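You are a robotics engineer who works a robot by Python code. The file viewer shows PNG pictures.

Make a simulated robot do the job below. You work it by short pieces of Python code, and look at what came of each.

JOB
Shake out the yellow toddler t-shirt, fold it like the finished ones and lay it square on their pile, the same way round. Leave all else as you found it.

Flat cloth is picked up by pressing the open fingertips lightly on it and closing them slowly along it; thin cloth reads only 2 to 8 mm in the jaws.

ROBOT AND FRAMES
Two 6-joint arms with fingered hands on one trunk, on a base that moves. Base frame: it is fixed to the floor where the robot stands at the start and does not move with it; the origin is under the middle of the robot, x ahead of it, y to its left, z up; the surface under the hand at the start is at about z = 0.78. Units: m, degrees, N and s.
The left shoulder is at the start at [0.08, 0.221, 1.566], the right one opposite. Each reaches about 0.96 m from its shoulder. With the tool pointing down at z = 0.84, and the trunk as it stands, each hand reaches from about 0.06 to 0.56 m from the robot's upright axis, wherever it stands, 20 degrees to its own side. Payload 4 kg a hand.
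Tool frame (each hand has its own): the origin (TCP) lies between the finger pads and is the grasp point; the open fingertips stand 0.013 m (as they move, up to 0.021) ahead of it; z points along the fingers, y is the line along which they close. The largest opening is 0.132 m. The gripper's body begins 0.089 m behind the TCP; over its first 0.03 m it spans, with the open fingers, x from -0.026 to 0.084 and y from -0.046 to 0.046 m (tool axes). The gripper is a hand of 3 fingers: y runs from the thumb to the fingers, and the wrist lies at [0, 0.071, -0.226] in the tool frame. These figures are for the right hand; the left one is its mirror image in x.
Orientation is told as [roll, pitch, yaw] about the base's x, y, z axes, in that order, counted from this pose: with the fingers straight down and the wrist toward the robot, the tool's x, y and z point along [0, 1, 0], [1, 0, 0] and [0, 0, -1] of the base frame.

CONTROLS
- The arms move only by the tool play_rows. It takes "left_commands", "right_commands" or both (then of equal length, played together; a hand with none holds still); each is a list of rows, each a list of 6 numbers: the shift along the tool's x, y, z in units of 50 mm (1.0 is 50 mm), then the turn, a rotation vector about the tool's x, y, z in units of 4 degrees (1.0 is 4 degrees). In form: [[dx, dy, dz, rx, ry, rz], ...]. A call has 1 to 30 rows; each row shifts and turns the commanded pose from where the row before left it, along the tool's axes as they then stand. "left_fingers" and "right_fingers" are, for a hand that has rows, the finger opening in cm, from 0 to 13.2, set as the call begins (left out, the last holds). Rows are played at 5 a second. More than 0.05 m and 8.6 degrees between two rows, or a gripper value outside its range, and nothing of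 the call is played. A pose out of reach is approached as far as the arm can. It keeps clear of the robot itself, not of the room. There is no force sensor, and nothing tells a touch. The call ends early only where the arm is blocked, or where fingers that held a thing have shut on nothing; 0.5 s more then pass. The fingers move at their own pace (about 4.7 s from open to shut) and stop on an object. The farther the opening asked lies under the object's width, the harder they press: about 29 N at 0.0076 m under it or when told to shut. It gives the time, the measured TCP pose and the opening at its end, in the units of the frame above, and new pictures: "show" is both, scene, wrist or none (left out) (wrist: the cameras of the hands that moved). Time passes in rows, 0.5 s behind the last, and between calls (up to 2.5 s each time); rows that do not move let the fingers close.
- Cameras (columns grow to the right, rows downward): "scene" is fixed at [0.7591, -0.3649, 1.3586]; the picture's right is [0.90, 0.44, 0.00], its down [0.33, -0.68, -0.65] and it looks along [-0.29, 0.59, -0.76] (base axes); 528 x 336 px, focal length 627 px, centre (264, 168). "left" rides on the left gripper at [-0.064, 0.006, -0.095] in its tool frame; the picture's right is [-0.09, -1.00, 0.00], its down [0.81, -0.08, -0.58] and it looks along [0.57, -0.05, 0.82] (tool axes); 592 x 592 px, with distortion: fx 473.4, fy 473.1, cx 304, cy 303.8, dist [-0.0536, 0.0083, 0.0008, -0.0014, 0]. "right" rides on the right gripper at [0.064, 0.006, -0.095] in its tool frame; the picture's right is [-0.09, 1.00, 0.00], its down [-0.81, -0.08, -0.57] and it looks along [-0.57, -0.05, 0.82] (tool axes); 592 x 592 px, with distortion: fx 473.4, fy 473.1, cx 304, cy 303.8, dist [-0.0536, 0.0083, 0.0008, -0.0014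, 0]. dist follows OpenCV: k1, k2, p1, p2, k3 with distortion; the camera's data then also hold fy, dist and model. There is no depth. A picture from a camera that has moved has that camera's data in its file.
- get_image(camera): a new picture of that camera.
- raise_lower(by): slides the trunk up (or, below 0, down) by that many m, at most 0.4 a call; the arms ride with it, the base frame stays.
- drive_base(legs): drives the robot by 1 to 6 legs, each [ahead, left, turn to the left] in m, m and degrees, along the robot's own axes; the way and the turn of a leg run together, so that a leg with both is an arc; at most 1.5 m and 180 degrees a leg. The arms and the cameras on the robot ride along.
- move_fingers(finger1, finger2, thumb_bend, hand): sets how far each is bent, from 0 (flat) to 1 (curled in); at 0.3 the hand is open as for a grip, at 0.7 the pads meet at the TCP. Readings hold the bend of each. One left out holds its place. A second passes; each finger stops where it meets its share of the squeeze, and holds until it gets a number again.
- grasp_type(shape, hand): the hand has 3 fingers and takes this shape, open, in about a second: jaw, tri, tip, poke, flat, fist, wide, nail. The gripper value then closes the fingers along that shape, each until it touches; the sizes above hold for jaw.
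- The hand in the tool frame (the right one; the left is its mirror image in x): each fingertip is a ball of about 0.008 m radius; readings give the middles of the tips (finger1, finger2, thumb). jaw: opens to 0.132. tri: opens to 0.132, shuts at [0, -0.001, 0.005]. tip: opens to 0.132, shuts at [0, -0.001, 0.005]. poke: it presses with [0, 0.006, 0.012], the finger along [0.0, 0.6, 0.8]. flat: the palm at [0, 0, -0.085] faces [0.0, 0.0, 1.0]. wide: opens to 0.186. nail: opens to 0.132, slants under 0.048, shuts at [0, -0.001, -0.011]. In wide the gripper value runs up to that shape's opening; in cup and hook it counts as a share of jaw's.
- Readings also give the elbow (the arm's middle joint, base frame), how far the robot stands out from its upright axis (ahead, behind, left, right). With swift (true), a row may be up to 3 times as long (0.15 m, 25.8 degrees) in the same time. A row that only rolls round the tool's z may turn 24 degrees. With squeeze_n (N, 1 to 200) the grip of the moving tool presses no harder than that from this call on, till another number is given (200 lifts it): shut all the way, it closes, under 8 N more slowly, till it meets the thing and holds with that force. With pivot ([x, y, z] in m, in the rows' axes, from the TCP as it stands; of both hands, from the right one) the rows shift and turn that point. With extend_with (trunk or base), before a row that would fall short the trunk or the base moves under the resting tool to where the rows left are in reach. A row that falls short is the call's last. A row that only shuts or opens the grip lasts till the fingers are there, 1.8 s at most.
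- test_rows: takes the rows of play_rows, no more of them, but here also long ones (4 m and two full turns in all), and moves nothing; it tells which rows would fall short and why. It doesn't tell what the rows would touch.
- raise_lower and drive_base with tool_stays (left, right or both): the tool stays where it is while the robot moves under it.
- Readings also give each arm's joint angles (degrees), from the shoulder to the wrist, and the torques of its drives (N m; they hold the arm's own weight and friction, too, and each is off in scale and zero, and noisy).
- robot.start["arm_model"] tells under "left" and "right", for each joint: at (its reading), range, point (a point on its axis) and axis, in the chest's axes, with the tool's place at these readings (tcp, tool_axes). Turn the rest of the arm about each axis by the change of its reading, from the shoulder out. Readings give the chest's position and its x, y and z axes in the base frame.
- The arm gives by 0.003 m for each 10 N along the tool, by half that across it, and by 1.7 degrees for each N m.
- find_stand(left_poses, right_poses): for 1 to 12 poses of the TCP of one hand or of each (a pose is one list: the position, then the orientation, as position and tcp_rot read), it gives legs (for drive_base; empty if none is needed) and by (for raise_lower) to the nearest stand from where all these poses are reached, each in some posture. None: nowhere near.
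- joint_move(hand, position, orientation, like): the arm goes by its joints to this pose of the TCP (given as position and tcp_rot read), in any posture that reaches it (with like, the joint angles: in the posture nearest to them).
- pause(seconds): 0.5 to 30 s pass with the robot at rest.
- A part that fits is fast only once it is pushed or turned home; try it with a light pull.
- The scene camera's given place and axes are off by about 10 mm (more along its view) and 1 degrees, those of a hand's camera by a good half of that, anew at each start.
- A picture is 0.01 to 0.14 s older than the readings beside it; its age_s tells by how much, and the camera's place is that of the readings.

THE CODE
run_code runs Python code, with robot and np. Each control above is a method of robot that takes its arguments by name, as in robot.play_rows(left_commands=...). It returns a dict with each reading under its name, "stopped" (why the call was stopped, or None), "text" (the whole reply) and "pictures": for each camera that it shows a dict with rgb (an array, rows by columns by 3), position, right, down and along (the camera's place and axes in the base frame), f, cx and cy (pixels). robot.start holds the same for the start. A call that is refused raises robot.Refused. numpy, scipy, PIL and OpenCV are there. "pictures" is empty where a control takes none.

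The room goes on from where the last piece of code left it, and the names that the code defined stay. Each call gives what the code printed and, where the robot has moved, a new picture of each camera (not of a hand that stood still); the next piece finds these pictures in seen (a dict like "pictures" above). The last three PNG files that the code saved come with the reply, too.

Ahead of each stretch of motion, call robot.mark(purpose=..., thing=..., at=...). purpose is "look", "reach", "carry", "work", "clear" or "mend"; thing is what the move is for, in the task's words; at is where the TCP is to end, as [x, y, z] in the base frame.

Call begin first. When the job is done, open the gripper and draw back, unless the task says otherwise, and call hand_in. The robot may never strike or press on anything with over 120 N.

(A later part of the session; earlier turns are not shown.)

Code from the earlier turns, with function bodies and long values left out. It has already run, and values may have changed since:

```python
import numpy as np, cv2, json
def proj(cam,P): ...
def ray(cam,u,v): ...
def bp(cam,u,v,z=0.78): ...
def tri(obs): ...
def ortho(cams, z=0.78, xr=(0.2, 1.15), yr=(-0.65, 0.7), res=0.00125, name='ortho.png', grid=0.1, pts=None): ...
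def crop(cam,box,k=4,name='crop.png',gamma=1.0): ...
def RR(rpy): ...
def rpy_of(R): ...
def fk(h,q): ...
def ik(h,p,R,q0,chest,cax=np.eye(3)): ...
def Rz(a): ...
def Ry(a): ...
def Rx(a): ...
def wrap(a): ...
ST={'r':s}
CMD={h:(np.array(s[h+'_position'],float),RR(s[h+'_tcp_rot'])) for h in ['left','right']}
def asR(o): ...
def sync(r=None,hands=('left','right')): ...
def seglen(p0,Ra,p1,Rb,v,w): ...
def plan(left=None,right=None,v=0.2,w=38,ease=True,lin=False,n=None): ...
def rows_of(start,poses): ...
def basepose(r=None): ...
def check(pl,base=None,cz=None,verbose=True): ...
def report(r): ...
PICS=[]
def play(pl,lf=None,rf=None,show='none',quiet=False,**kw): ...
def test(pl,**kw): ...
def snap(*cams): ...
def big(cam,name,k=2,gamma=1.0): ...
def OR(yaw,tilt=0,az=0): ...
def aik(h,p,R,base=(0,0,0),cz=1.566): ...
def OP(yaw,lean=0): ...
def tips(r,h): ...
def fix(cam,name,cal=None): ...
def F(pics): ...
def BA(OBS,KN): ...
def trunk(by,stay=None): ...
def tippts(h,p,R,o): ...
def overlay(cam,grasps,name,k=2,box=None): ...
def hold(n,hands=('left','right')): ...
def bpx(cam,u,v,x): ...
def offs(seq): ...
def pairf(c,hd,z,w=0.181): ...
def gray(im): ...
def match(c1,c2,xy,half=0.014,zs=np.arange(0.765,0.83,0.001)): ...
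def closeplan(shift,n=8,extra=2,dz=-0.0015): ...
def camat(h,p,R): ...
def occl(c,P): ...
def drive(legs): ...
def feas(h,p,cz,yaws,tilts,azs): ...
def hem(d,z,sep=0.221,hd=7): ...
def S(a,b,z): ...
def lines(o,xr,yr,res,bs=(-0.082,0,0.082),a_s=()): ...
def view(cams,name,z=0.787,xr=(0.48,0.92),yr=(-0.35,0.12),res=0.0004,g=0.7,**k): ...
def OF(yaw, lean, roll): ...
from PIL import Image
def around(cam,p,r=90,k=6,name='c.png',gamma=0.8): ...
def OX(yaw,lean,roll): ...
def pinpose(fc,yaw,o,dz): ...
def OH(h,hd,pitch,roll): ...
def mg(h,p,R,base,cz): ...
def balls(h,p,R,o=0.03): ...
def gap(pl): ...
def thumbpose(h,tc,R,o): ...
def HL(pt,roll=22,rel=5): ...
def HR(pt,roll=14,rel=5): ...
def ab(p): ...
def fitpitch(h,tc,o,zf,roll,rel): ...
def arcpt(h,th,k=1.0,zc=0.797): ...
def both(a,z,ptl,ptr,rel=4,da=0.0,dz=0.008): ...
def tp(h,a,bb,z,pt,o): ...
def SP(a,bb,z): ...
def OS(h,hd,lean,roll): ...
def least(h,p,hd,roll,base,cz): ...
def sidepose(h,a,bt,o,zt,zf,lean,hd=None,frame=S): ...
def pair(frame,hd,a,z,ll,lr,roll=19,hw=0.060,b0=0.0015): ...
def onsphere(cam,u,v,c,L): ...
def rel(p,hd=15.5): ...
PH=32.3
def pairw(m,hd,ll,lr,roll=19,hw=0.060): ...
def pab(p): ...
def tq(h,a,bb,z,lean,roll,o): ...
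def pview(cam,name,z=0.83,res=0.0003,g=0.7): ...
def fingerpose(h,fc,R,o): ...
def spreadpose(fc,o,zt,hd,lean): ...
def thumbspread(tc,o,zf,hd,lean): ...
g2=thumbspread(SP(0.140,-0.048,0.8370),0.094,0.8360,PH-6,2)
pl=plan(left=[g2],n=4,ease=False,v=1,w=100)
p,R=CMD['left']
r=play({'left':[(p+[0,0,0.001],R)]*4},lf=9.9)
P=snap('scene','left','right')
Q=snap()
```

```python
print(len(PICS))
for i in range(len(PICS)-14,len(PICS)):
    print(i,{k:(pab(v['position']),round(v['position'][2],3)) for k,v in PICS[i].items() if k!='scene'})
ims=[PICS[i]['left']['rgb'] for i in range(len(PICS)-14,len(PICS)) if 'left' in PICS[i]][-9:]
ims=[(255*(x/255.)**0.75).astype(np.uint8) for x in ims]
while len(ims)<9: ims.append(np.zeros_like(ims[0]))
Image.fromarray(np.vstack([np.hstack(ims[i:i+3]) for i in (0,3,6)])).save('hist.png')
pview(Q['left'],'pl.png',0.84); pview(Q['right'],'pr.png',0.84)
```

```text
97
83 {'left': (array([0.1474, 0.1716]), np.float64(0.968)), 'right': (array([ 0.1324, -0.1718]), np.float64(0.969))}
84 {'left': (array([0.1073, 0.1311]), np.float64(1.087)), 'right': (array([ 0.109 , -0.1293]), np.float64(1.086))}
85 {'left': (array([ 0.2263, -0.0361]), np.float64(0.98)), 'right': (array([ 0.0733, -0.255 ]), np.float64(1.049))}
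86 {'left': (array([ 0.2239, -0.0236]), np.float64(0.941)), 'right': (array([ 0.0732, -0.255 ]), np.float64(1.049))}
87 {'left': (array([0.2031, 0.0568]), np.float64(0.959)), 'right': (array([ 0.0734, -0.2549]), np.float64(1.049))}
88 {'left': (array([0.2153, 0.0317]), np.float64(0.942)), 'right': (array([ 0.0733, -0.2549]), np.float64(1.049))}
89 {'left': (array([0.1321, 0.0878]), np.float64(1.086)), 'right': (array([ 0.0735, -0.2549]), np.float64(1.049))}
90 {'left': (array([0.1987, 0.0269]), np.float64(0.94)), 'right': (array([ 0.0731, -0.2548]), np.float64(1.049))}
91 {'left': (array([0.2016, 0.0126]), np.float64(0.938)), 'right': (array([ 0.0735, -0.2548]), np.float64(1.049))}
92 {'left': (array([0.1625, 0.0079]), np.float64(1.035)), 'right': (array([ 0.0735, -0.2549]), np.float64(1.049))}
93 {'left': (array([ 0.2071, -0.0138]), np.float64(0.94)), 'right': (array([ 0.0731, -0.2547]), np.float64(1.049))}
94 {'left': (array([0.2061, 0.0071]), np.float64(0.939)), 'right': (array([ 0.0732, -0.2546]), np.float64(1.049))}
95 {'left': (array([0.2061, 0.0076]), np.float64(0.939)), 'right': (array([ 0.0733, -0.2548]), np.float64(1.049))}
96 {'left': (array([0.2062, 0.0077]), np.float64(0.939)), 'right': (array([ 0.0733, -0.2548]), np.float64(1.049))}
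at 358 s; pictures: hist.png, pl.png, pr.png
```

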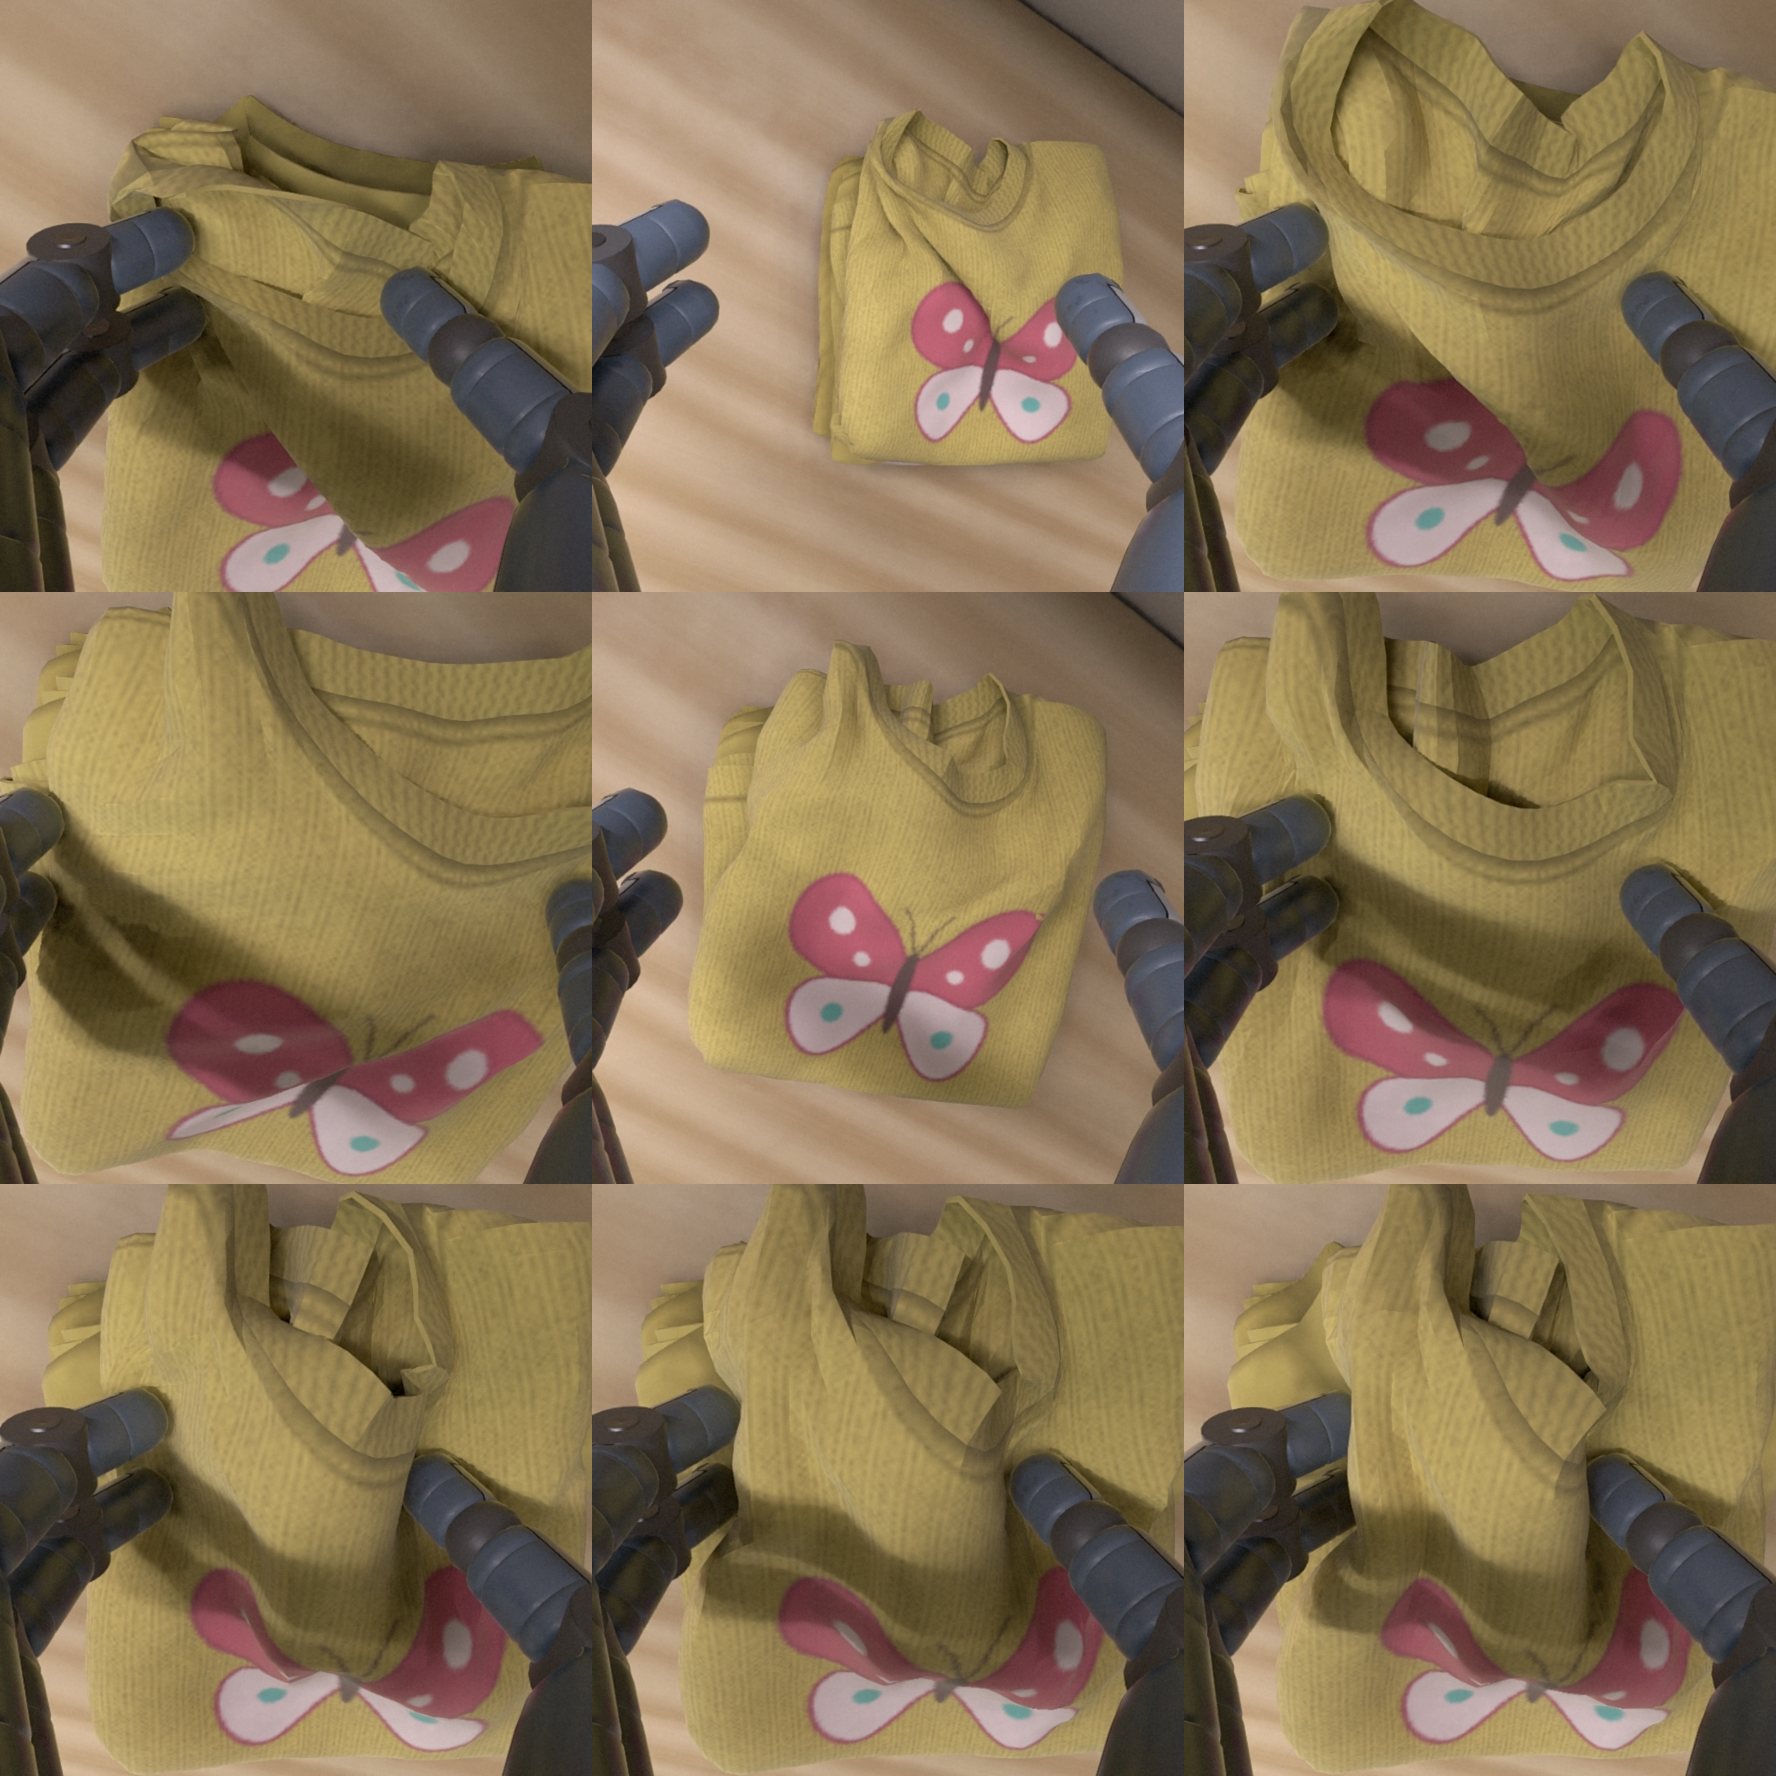

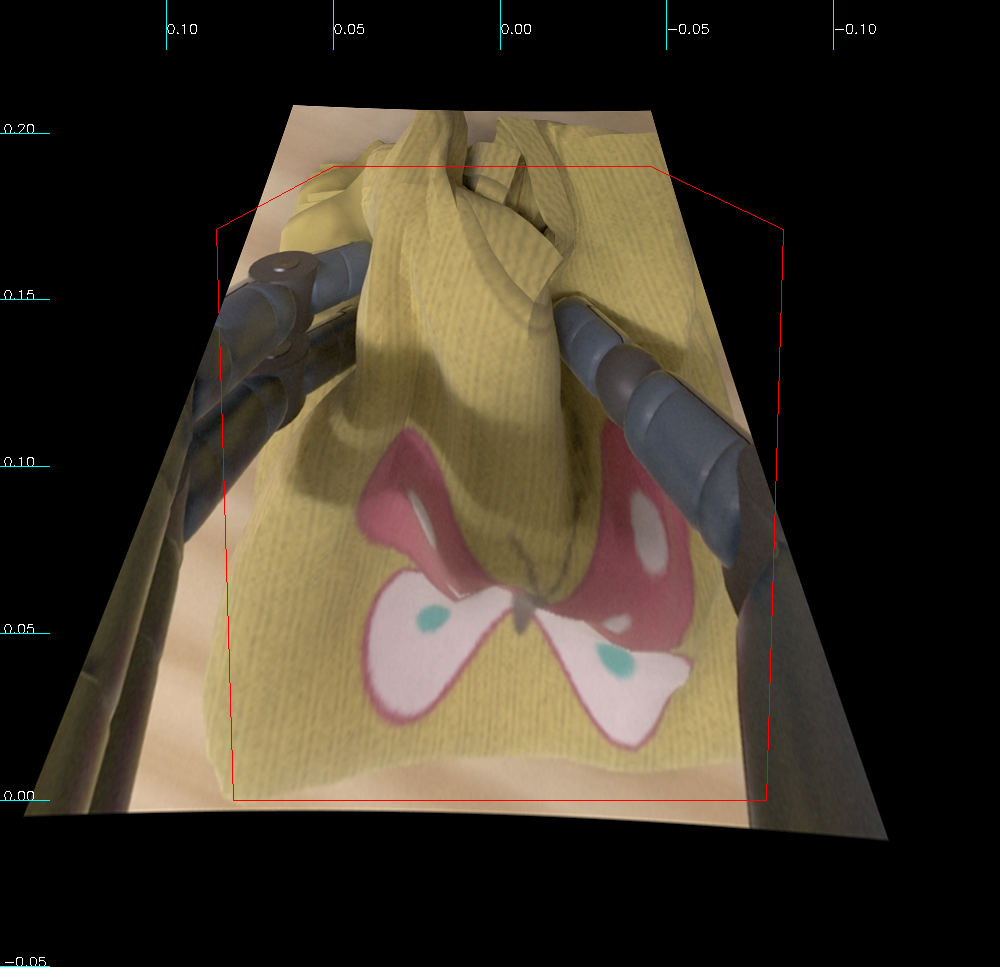

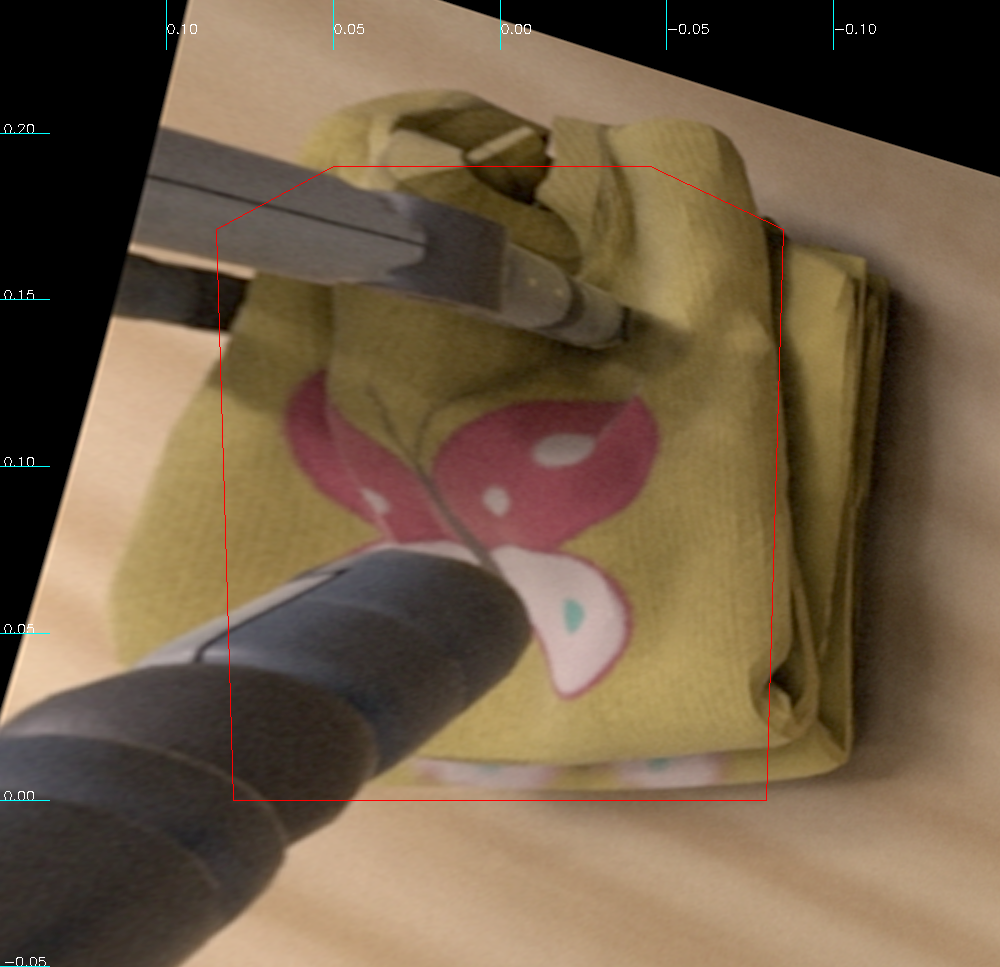

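```python
r=robot.get_image(camera='left'); print(r['text'][:1200]); print([k for k in r])
print({h:(pab(CMD[h][0]),CMD[h][0][2]) for h in CMD})
```

```text
taken
['stopped', 'text', 'taken', 'pictures']
{'left': (array([0.1457, 0.0077]), np.float64(0.8419975633080764)), 'right': (array([ 0.06, -0.2 ]), np.float64(0.9500000000000001))}
at 358 s; pictures: none, as the robot has not moved
```

```python
idx=list(range(76,88))
for i in idx: print(i,{k:(pab(v['position']),round(v['position'][2],3)) for k,v in PICS[i].items() if k!='scene'})
def mont(ims,name,nc=4,s=444):
    ims=[cv2.resize((255*(x/255.)**0.75).astype(np.uint8),(s,s),interpolation=cv2.INTER_AREA) for x in ims]
    while len(ims)%nc: ims.append(np.zeros_like(ims[0]))
    Image.fromarray(np.vstack([np.hstack(ims[i:i+nc]) for i in range(0,len(ims),nc)])).save(name)
mont([PICS[i]['left']['rgb'] for i in idx if 'left' in PICS[i]],'hl.png')
mont([PICS[i]['right']['rgb'] for i in range(81,97) if 'right' in PICS[i]],'hr.png')
print({k:v for k,v in ST.items() if k!='r'})
```

```text
76 {'left': (array([-0.0468, -0.1646]), np.float64(1.066)), 'right': (array([-0.1153, -0.3626]), np.float64(1.066))}
77 {'left': (array([ 0.0112, -0.19  ]), np.float64(0.893)), 'right': (array([-0.0515, -0.3747]), np.float64(0.894))}
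78 {'left': (array([ 0.0106, -0.191 ]), np.float64(0.889)), 'right': (array([-0.0533, -0.3708]), np.float64(0.891))}
79 {'left': (array([-0.0041, -0.1832]), np.float64(0.94)), 'right': (array([-0.0712, -0.3677]), np.float64(0.942))}
80 {'left': (array([-0.0807, -0.141 ]), np.float64(1.091)), 'right': (array([-0.1466, -0.3348]), np.float64(1.091))}
81 {'left': (array([0.0932, 0.1037]), np.float64(1.058)), 'right': (array([ 0.0948, -0.0995]), np.float64(1.057))}
82 {'left': (array([0.1526, 0.1182]), np.float64(0.936)), 'right': (array([ 0.1377, -0.1193]), np.float64(0.94))}
83 {'left': (array([0.1474, 0.1716]), np.float64(0.968)), 'right': (array([ 0.1324, -0.1718]), np.float64(0.969))}
84 {'left': (array([0.1073, 0.1311]), np.float64(1.087)), 'right': (array([ 0.109 , -0.1293]), np.float64(1.086))}
85 {'left': (array([ 0.2263, -0.0361]), np.float64(0.98)), 'right': (array([ 0.0733, -0.255 ]), np.float64(1.049))}
86 {'left': (array([ 0.2239, -0.0236]), np.float64(0.941)), 'right': (array([ 0.0732, -0.255 ]), np.float64(1.049))}
87 {'left': (array([0.2031, 0.0568]), np.float64(0.959)), 'right': (array([ 0.0734, -0.2549]), np.float64(1.049))}
{}
at 358 s; pictures: hl.png, hr.png
```

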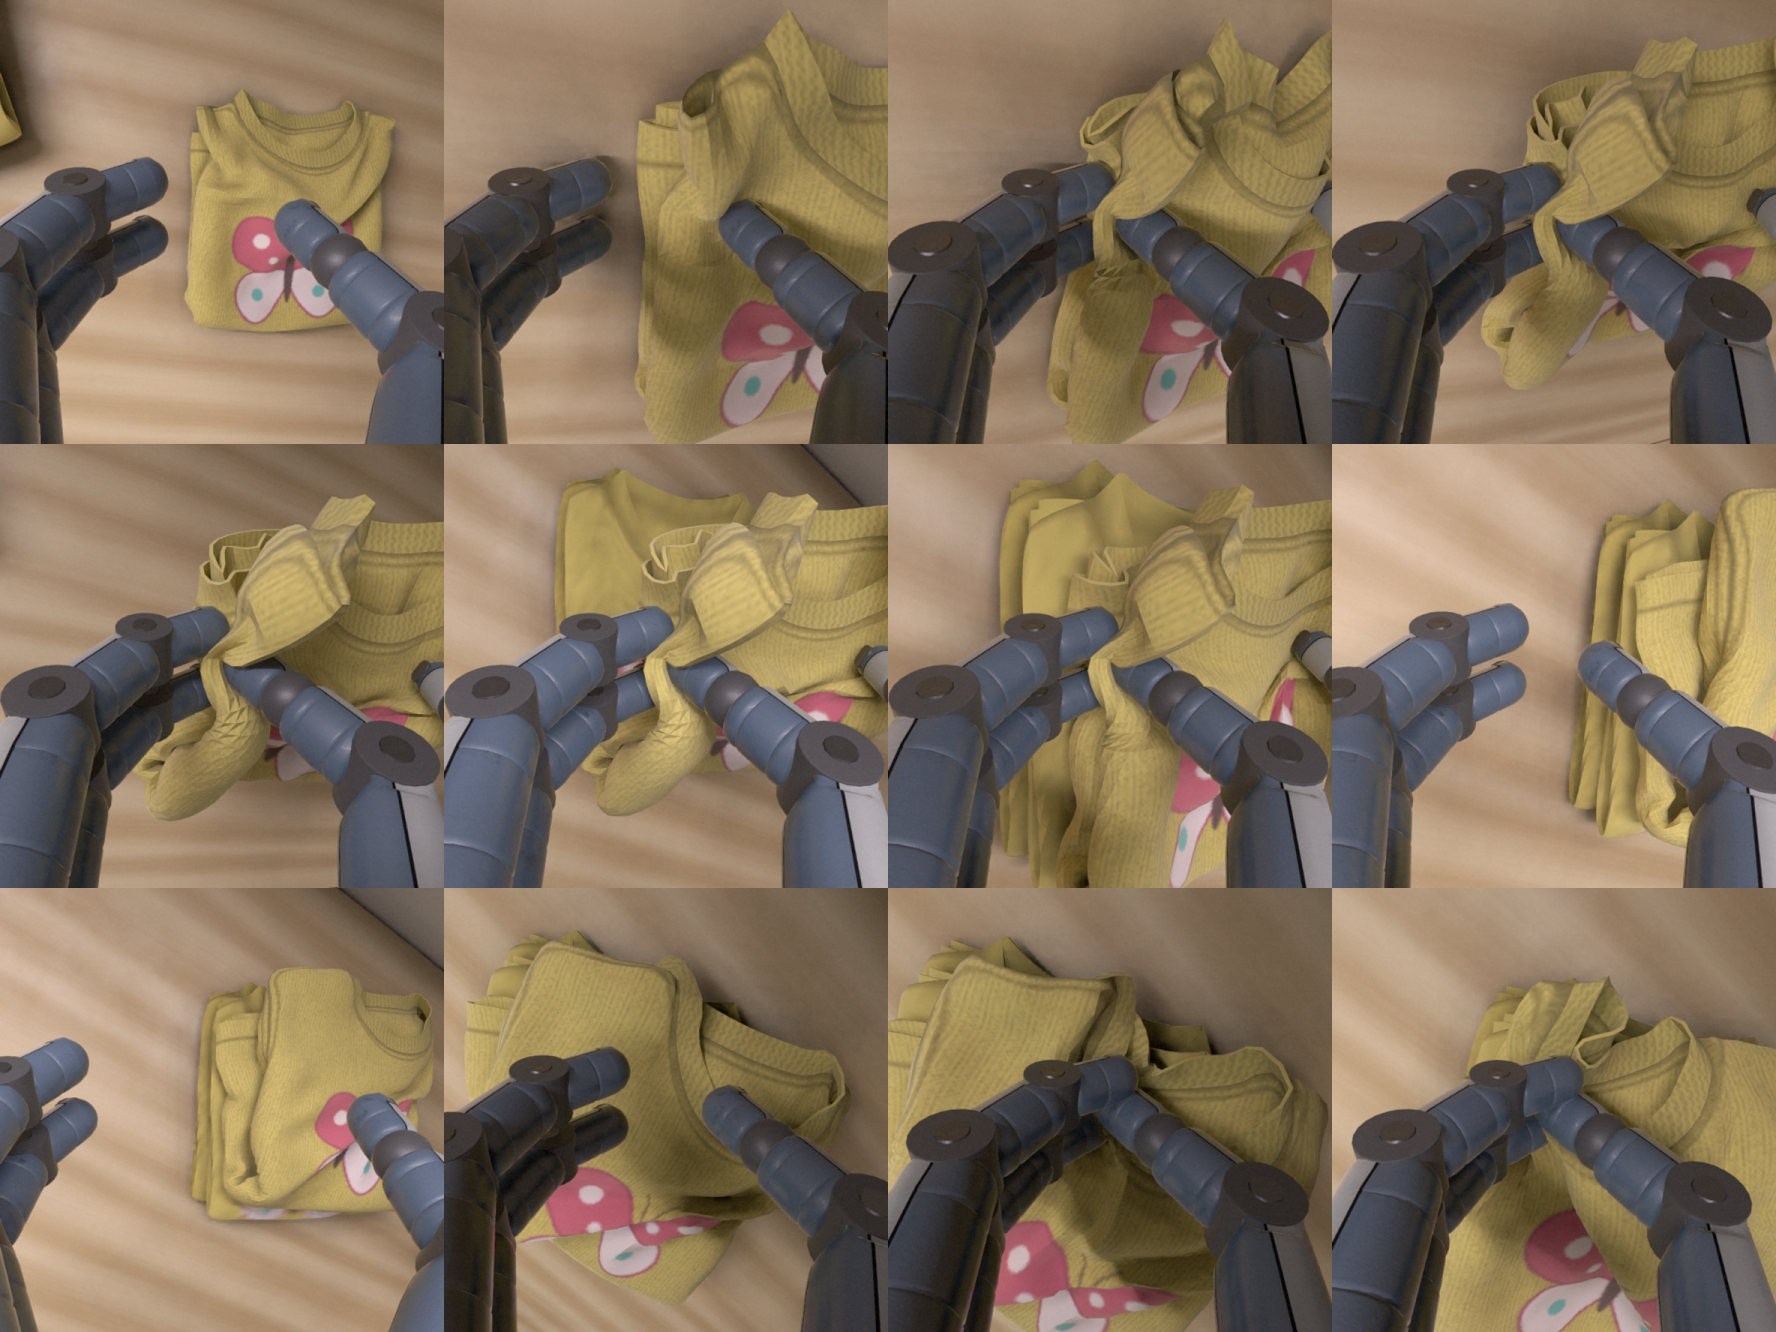

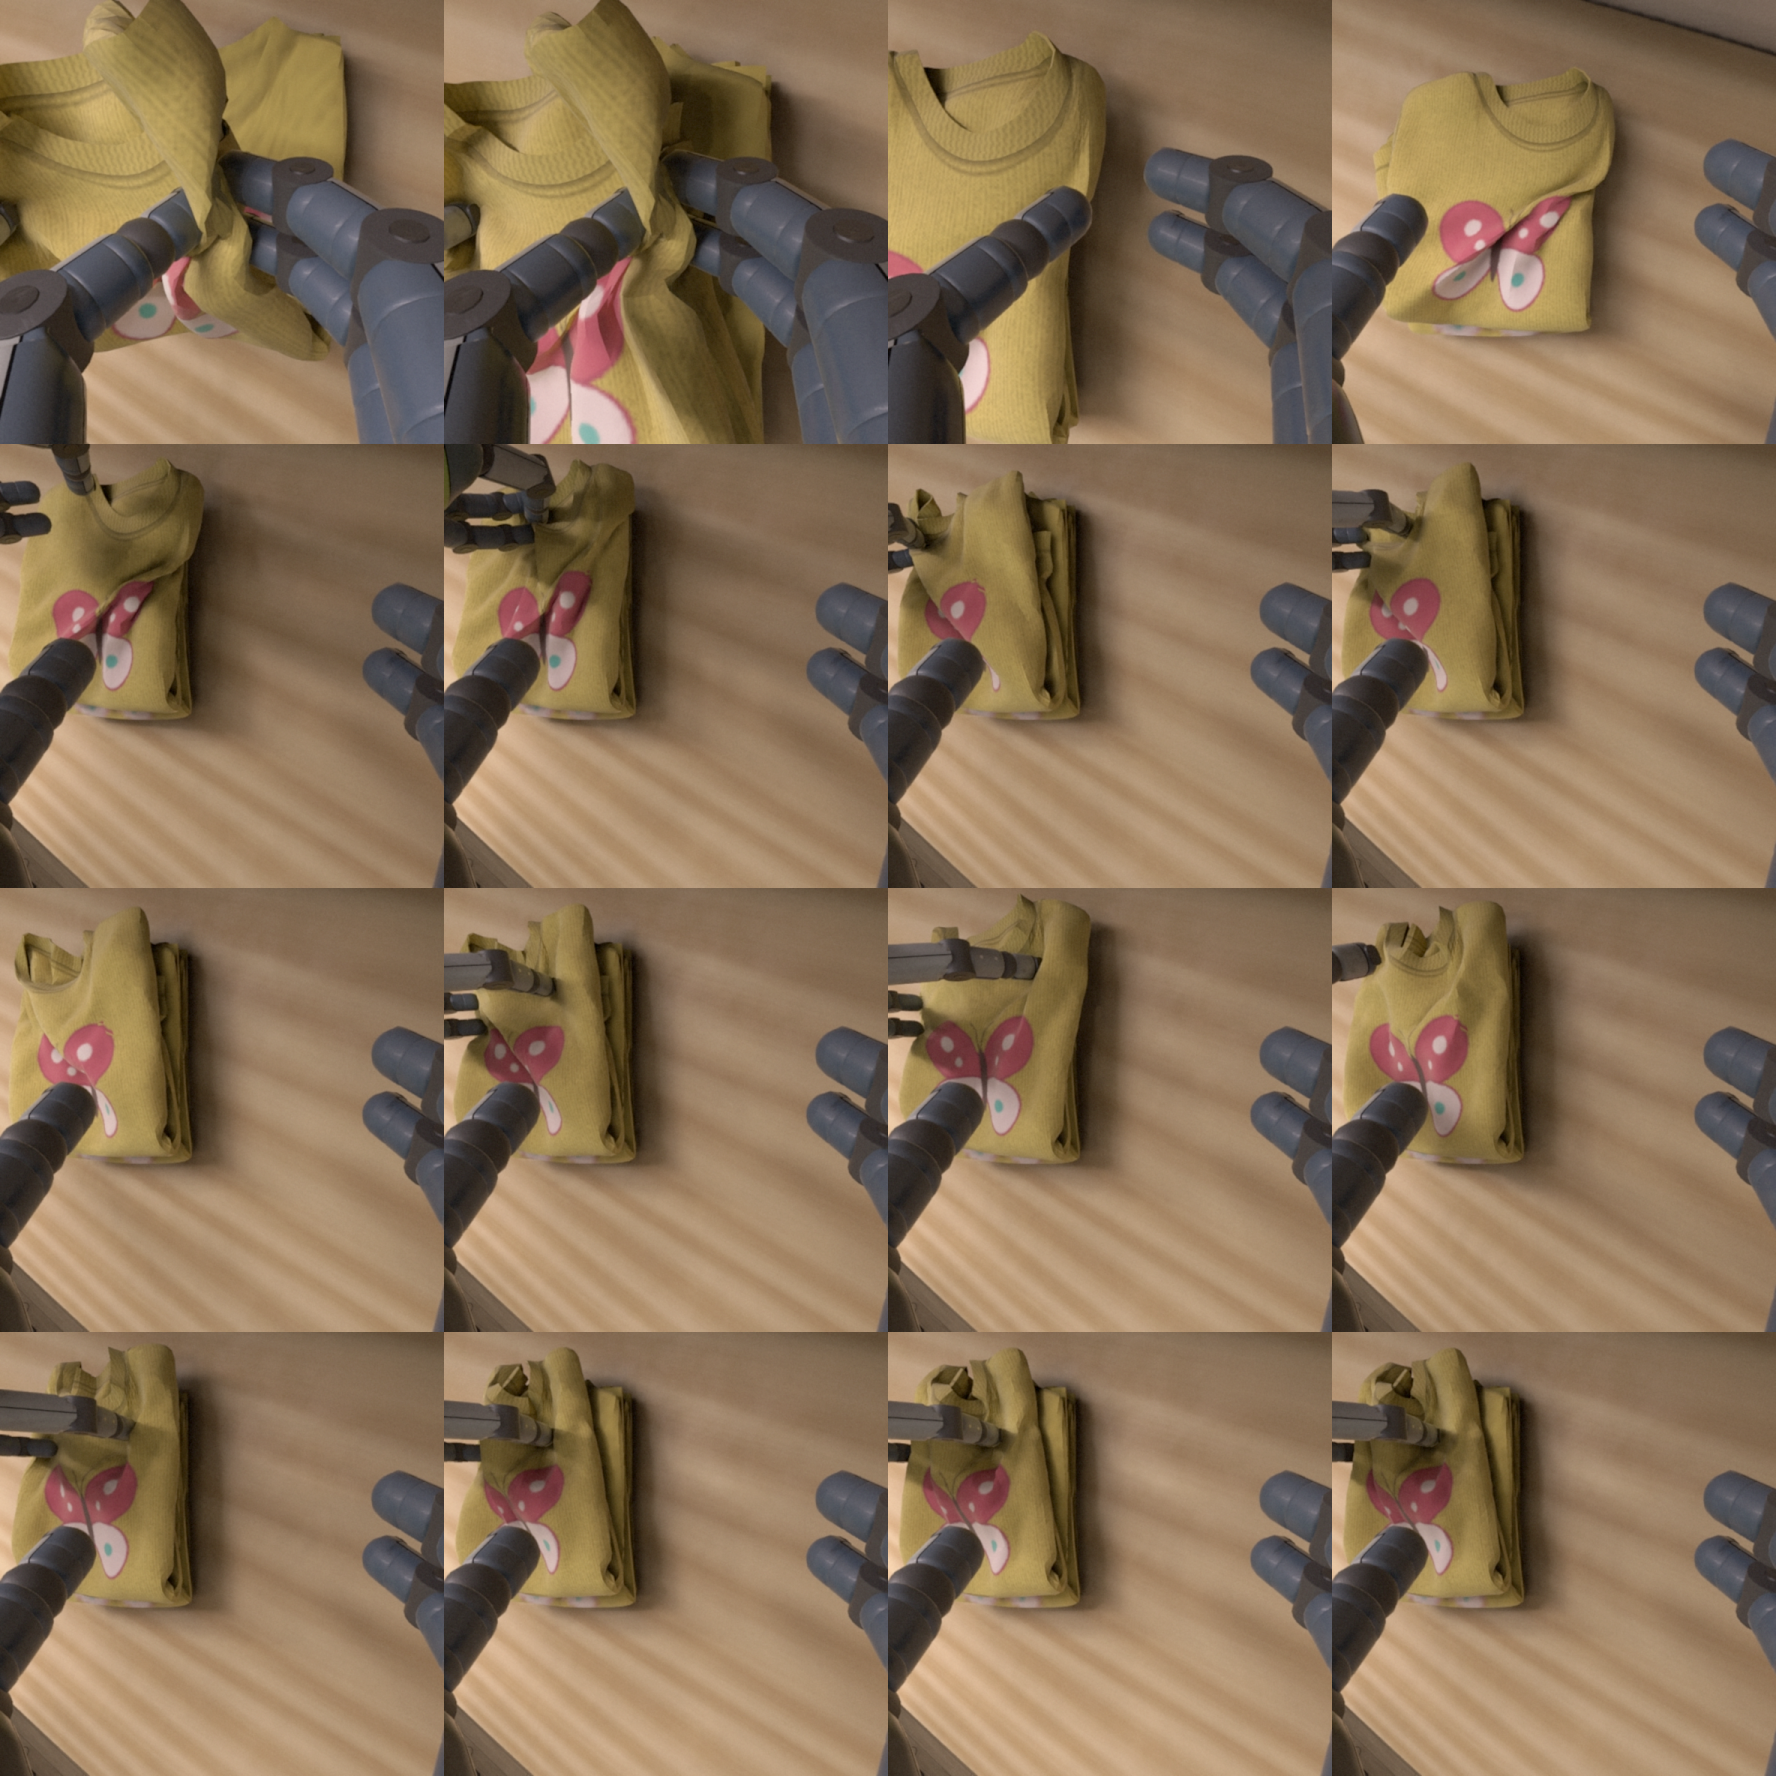

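```python
robot.mark(purpose='mend',thing='yellow toddler t-shirt',at=[float(x) for x in CMD['left'][0]])
r=robot.move_fingers(finger1=0.35,finger2=0.35,thumb_bend=0.36,hand='left')
report(r); print(r['left_bend'],r['left_fingertips'],[ (pab(t),round(t[2],4)) for t in tips(r,'left')])
Q=snap('left','right')
mont([Q['left']['rgb'],Q['right']['rgb']],'m.png',2,888)
```

```text
t 359.0 stopped None base [0.1586, 0.0584, -0.2] cz 1.2825
  left [0.8468, 0.2695, 0.8422] [-2.1, 0.1, 116.1] open 0.116 err mm [-0.3  0.3  0.2] q [5.1, 32.5, 0.0, 77.9, 36.2, -91.3, 117.3]
  right [0.8859, 0.0494, 0.9494] [27.7, 26.1, -57.5] open 0.0908 err mm [ 0.2  1.6 -0.6] q [-2.6, 46.1, 0.0, 58.7, 73.1, -102.0, 75.3]
[0.35, 0.35, 0.35] [[-0.0124, 0.0656, 0.0058], [0.0122, 0.065, 0.0063], [-0.0005, -0.0652, 0.0046]] [(array([0.1652, 0.072 ]), np.float64(0.8367)), (array([0.1407, 0.074 ]), np.float64(0.8353)), (array([ 0.1392, -0.0568]), np.float64(0.8377))]
at 359 s; pictures: scene, left, m.png
```

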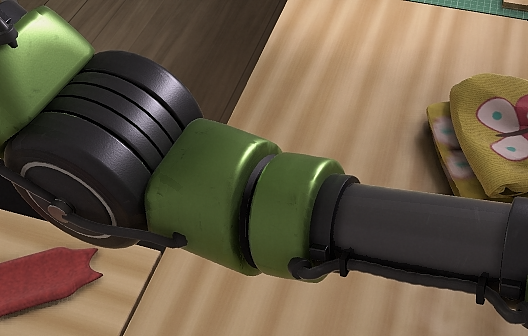

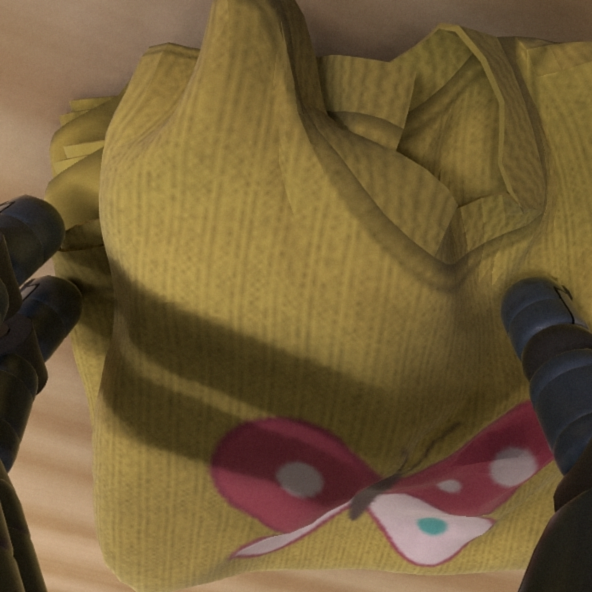

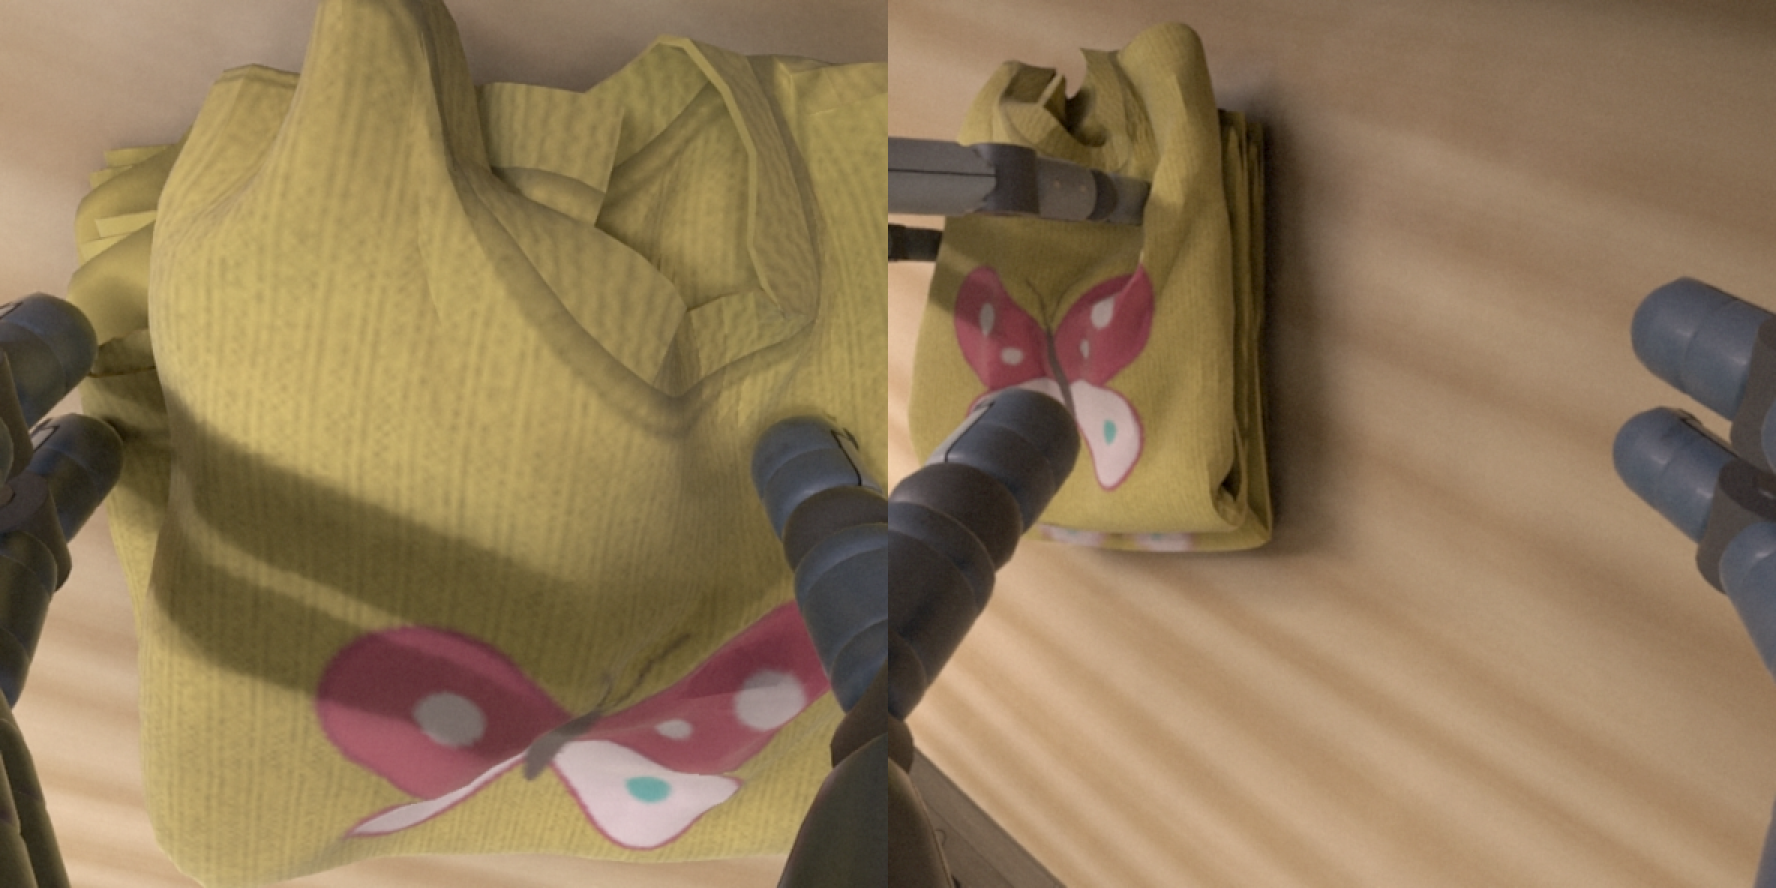

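```python
Q=snap('left','right')
pview(Q['left'],'pl.png',0.845)
Image.fromarray((255*(Q['left']['rgb']/255.)**0.75).astype(np.uint8)).resize((1184,1184),Image.BICUBIC).save('l.png')
crop(Q['right'],(0,0,296,396),4,'r.png',0.7)
```

```text
at 359 s; pictures: pl.png, l.png, r.png
```

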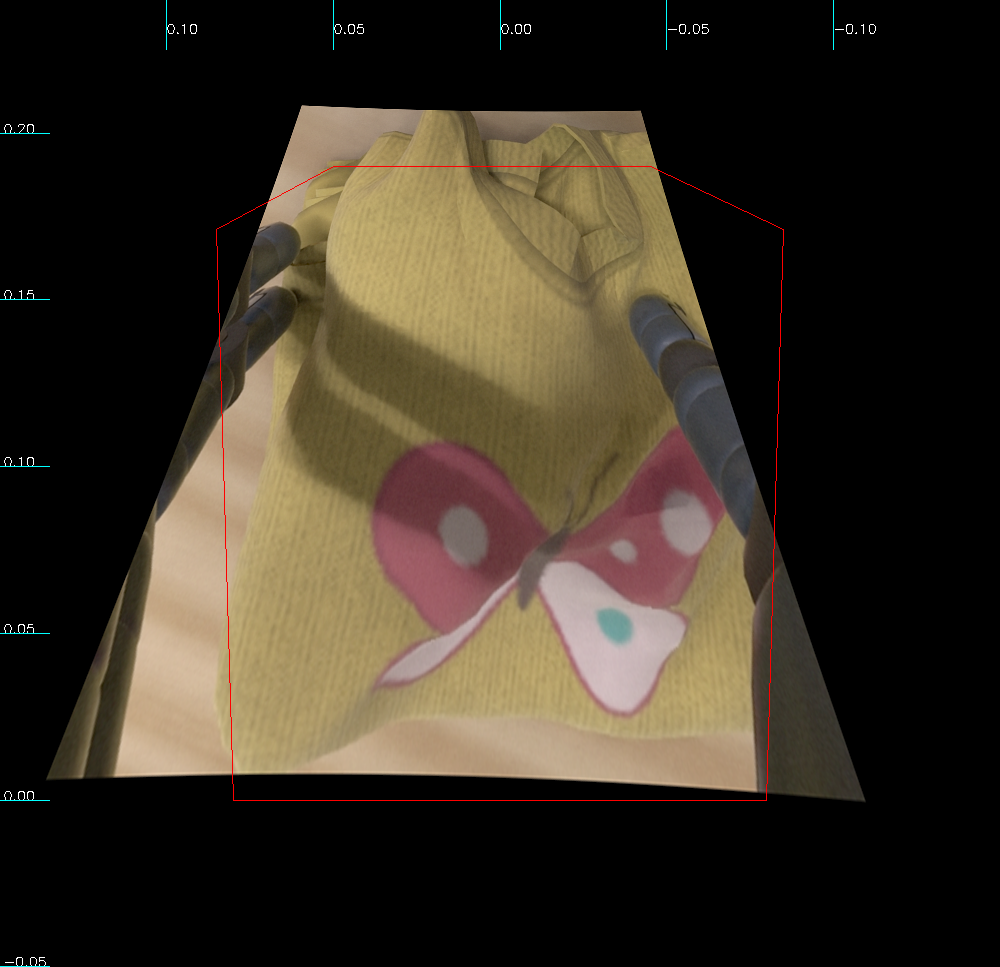

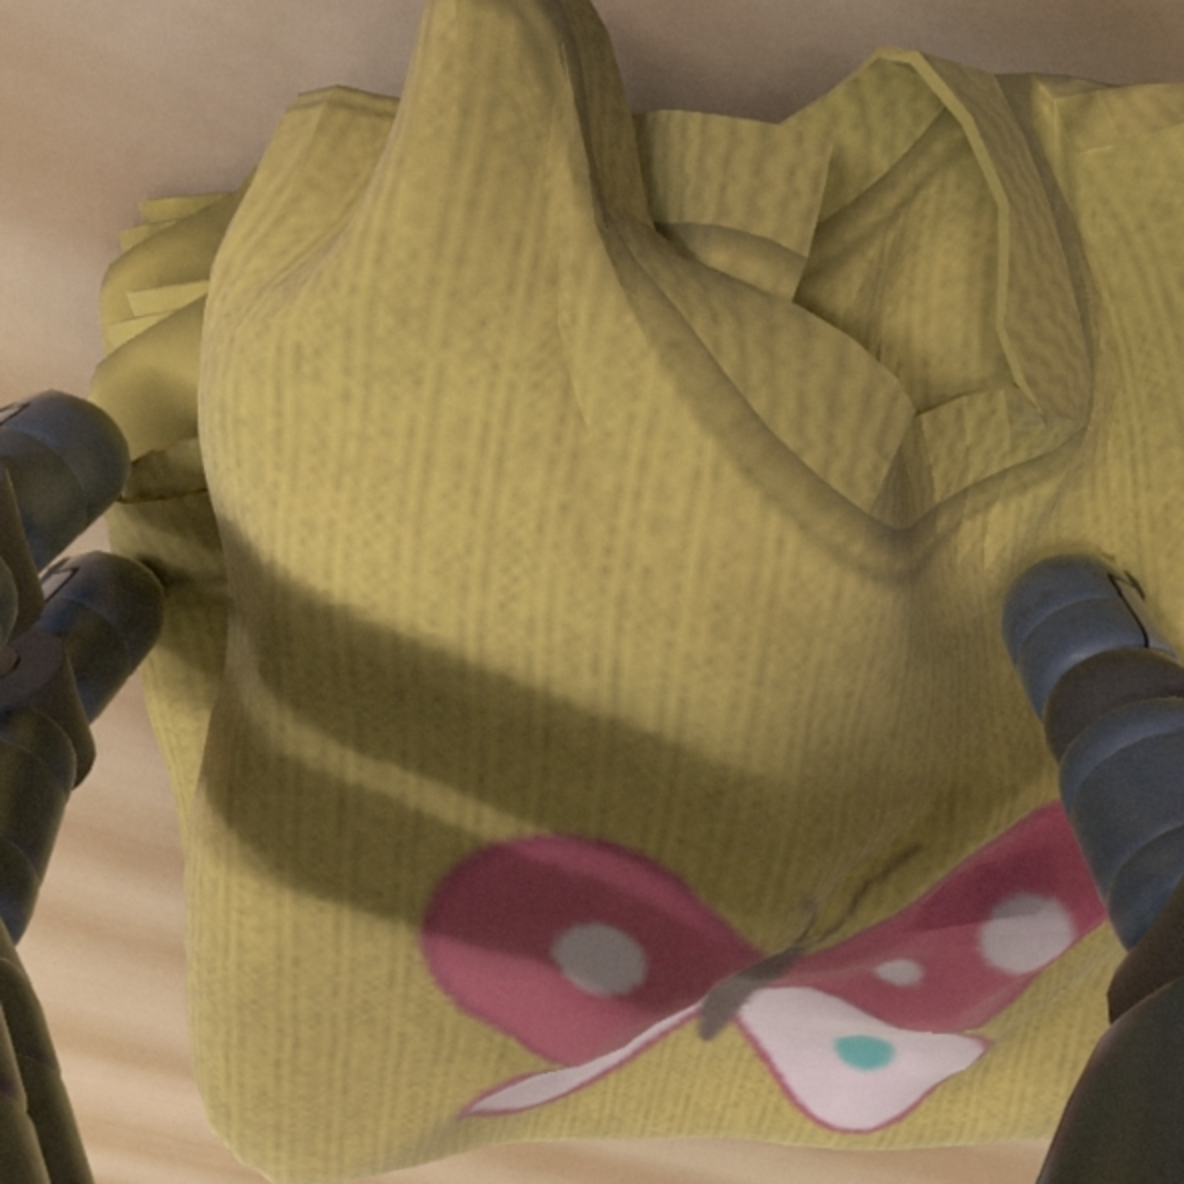

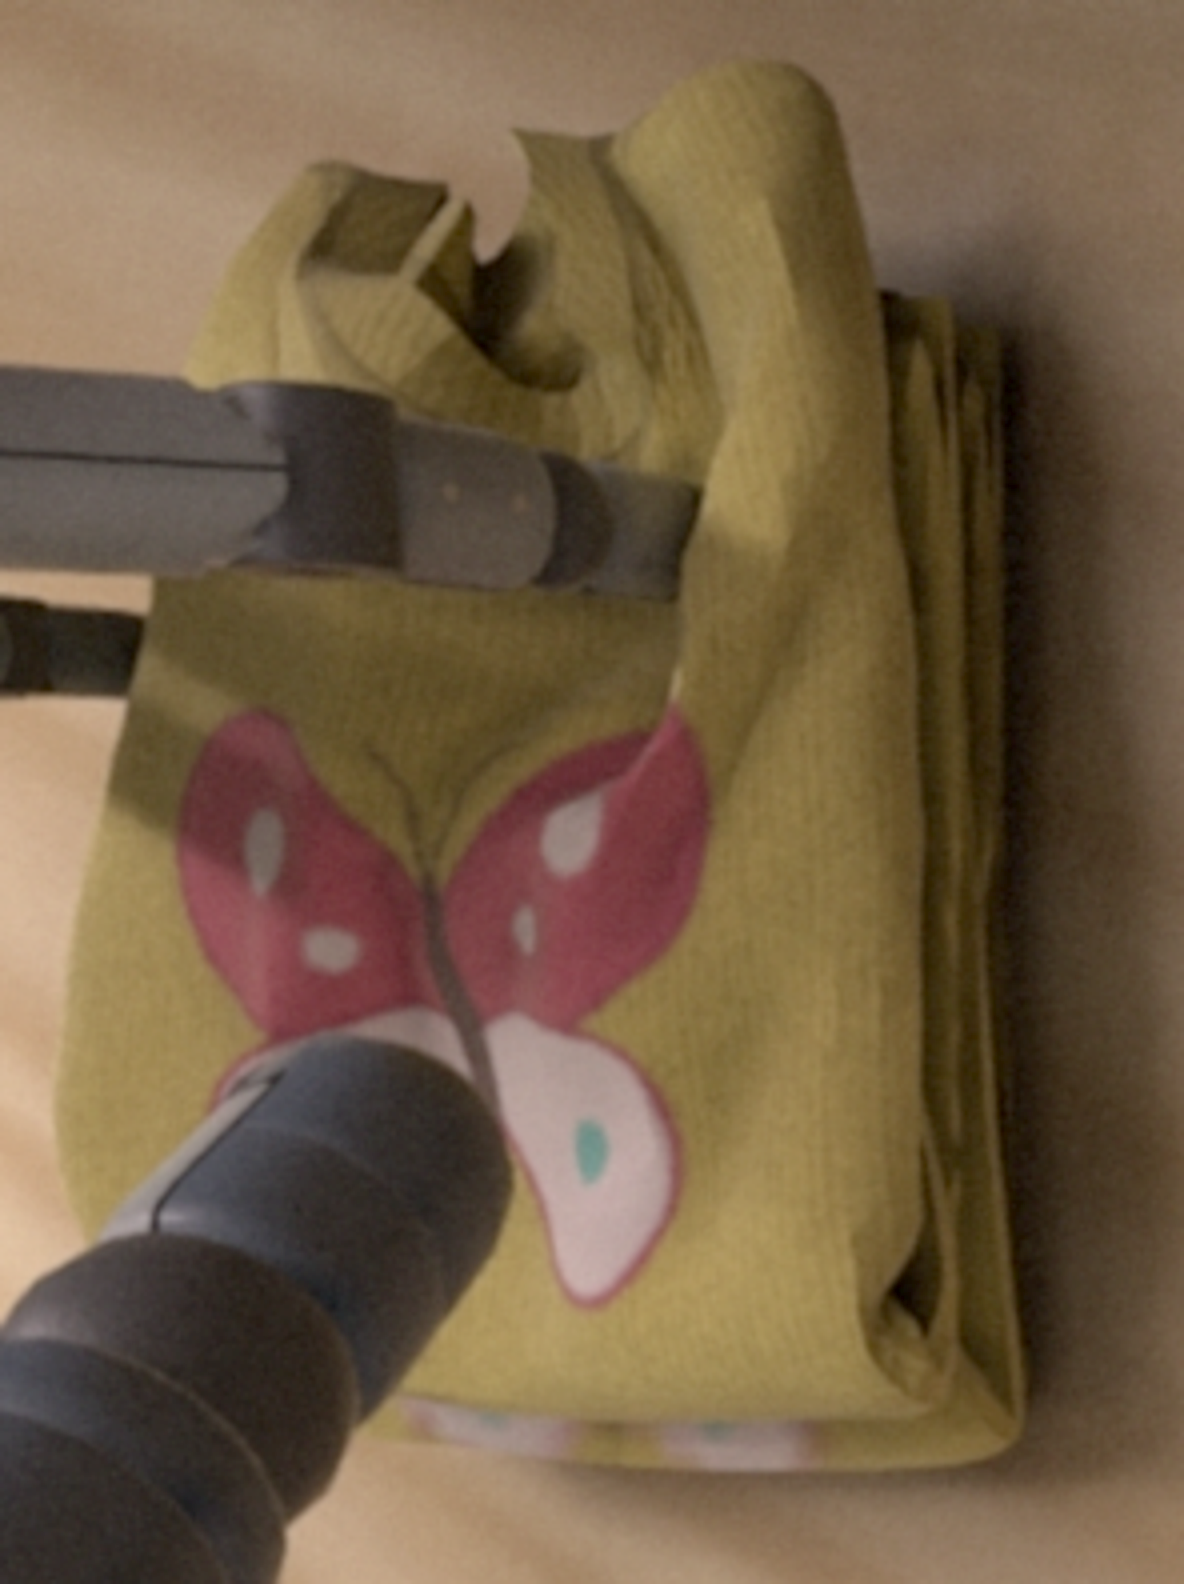

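```python
for n,(a,b_) in {'L big spot':((600,960),(265,850)),'R big spot':((1025,935),(572,835)),'R neck pt':((885,50),(515,128)),'body top':((795,952),(430,875)),'R low dot':((865,1052),(592,1152)),'collar kink':((795,300),(415,278)),'L wing top':((560,838),(245,712)),'R small':((900,972),(525,928))}.items():
    P,e=tri([(Q['left'],a[0]/2,a[1]/2),(Q['right'],b_[0]/4,b_[1]/4)]); print(n,pab(P),round(P[2],4),e)
```

```text
L big spot [0.1036 0.0102] 0.8628 [array([ 0.3, -0.6]), array([-0.3,  0.1])]
R big spot [ 0.099  -0.0482] 0.8563 [array([ 1.6, -2.7]), array([-1.1,  1.1])]
R neck pt [ 0.2065 -0.0229] 0.8293 [array([ 13.7, -23.7]), array([-1.2,  8.2])]
body top [ 0.0965 -0.0169] 0.8559 [array([ 2. , -3.4]), array([-1.5,  1.1])]
R low dot [ 0.0538 -0.0343] 0.8459 [array([ 0.1, -0.2]), array([-0.1,  0.1])]
collar kink [ 0.1841 -0.0126] 0.8434 [array([ 11. , -17.6]), array([-2.3,  6.2])]
L wing top [0.1248 0.0141] 0.8611 [array([ 1.8, -2.9]), array([-1.1,  0.7])]
R small [ 0.0874 -0.0334] 0.8533 [array([ 1.2, -2.1]), array([-0.9,  0.8])]
at 359 s; pictures: none, as the robot has not moved
```

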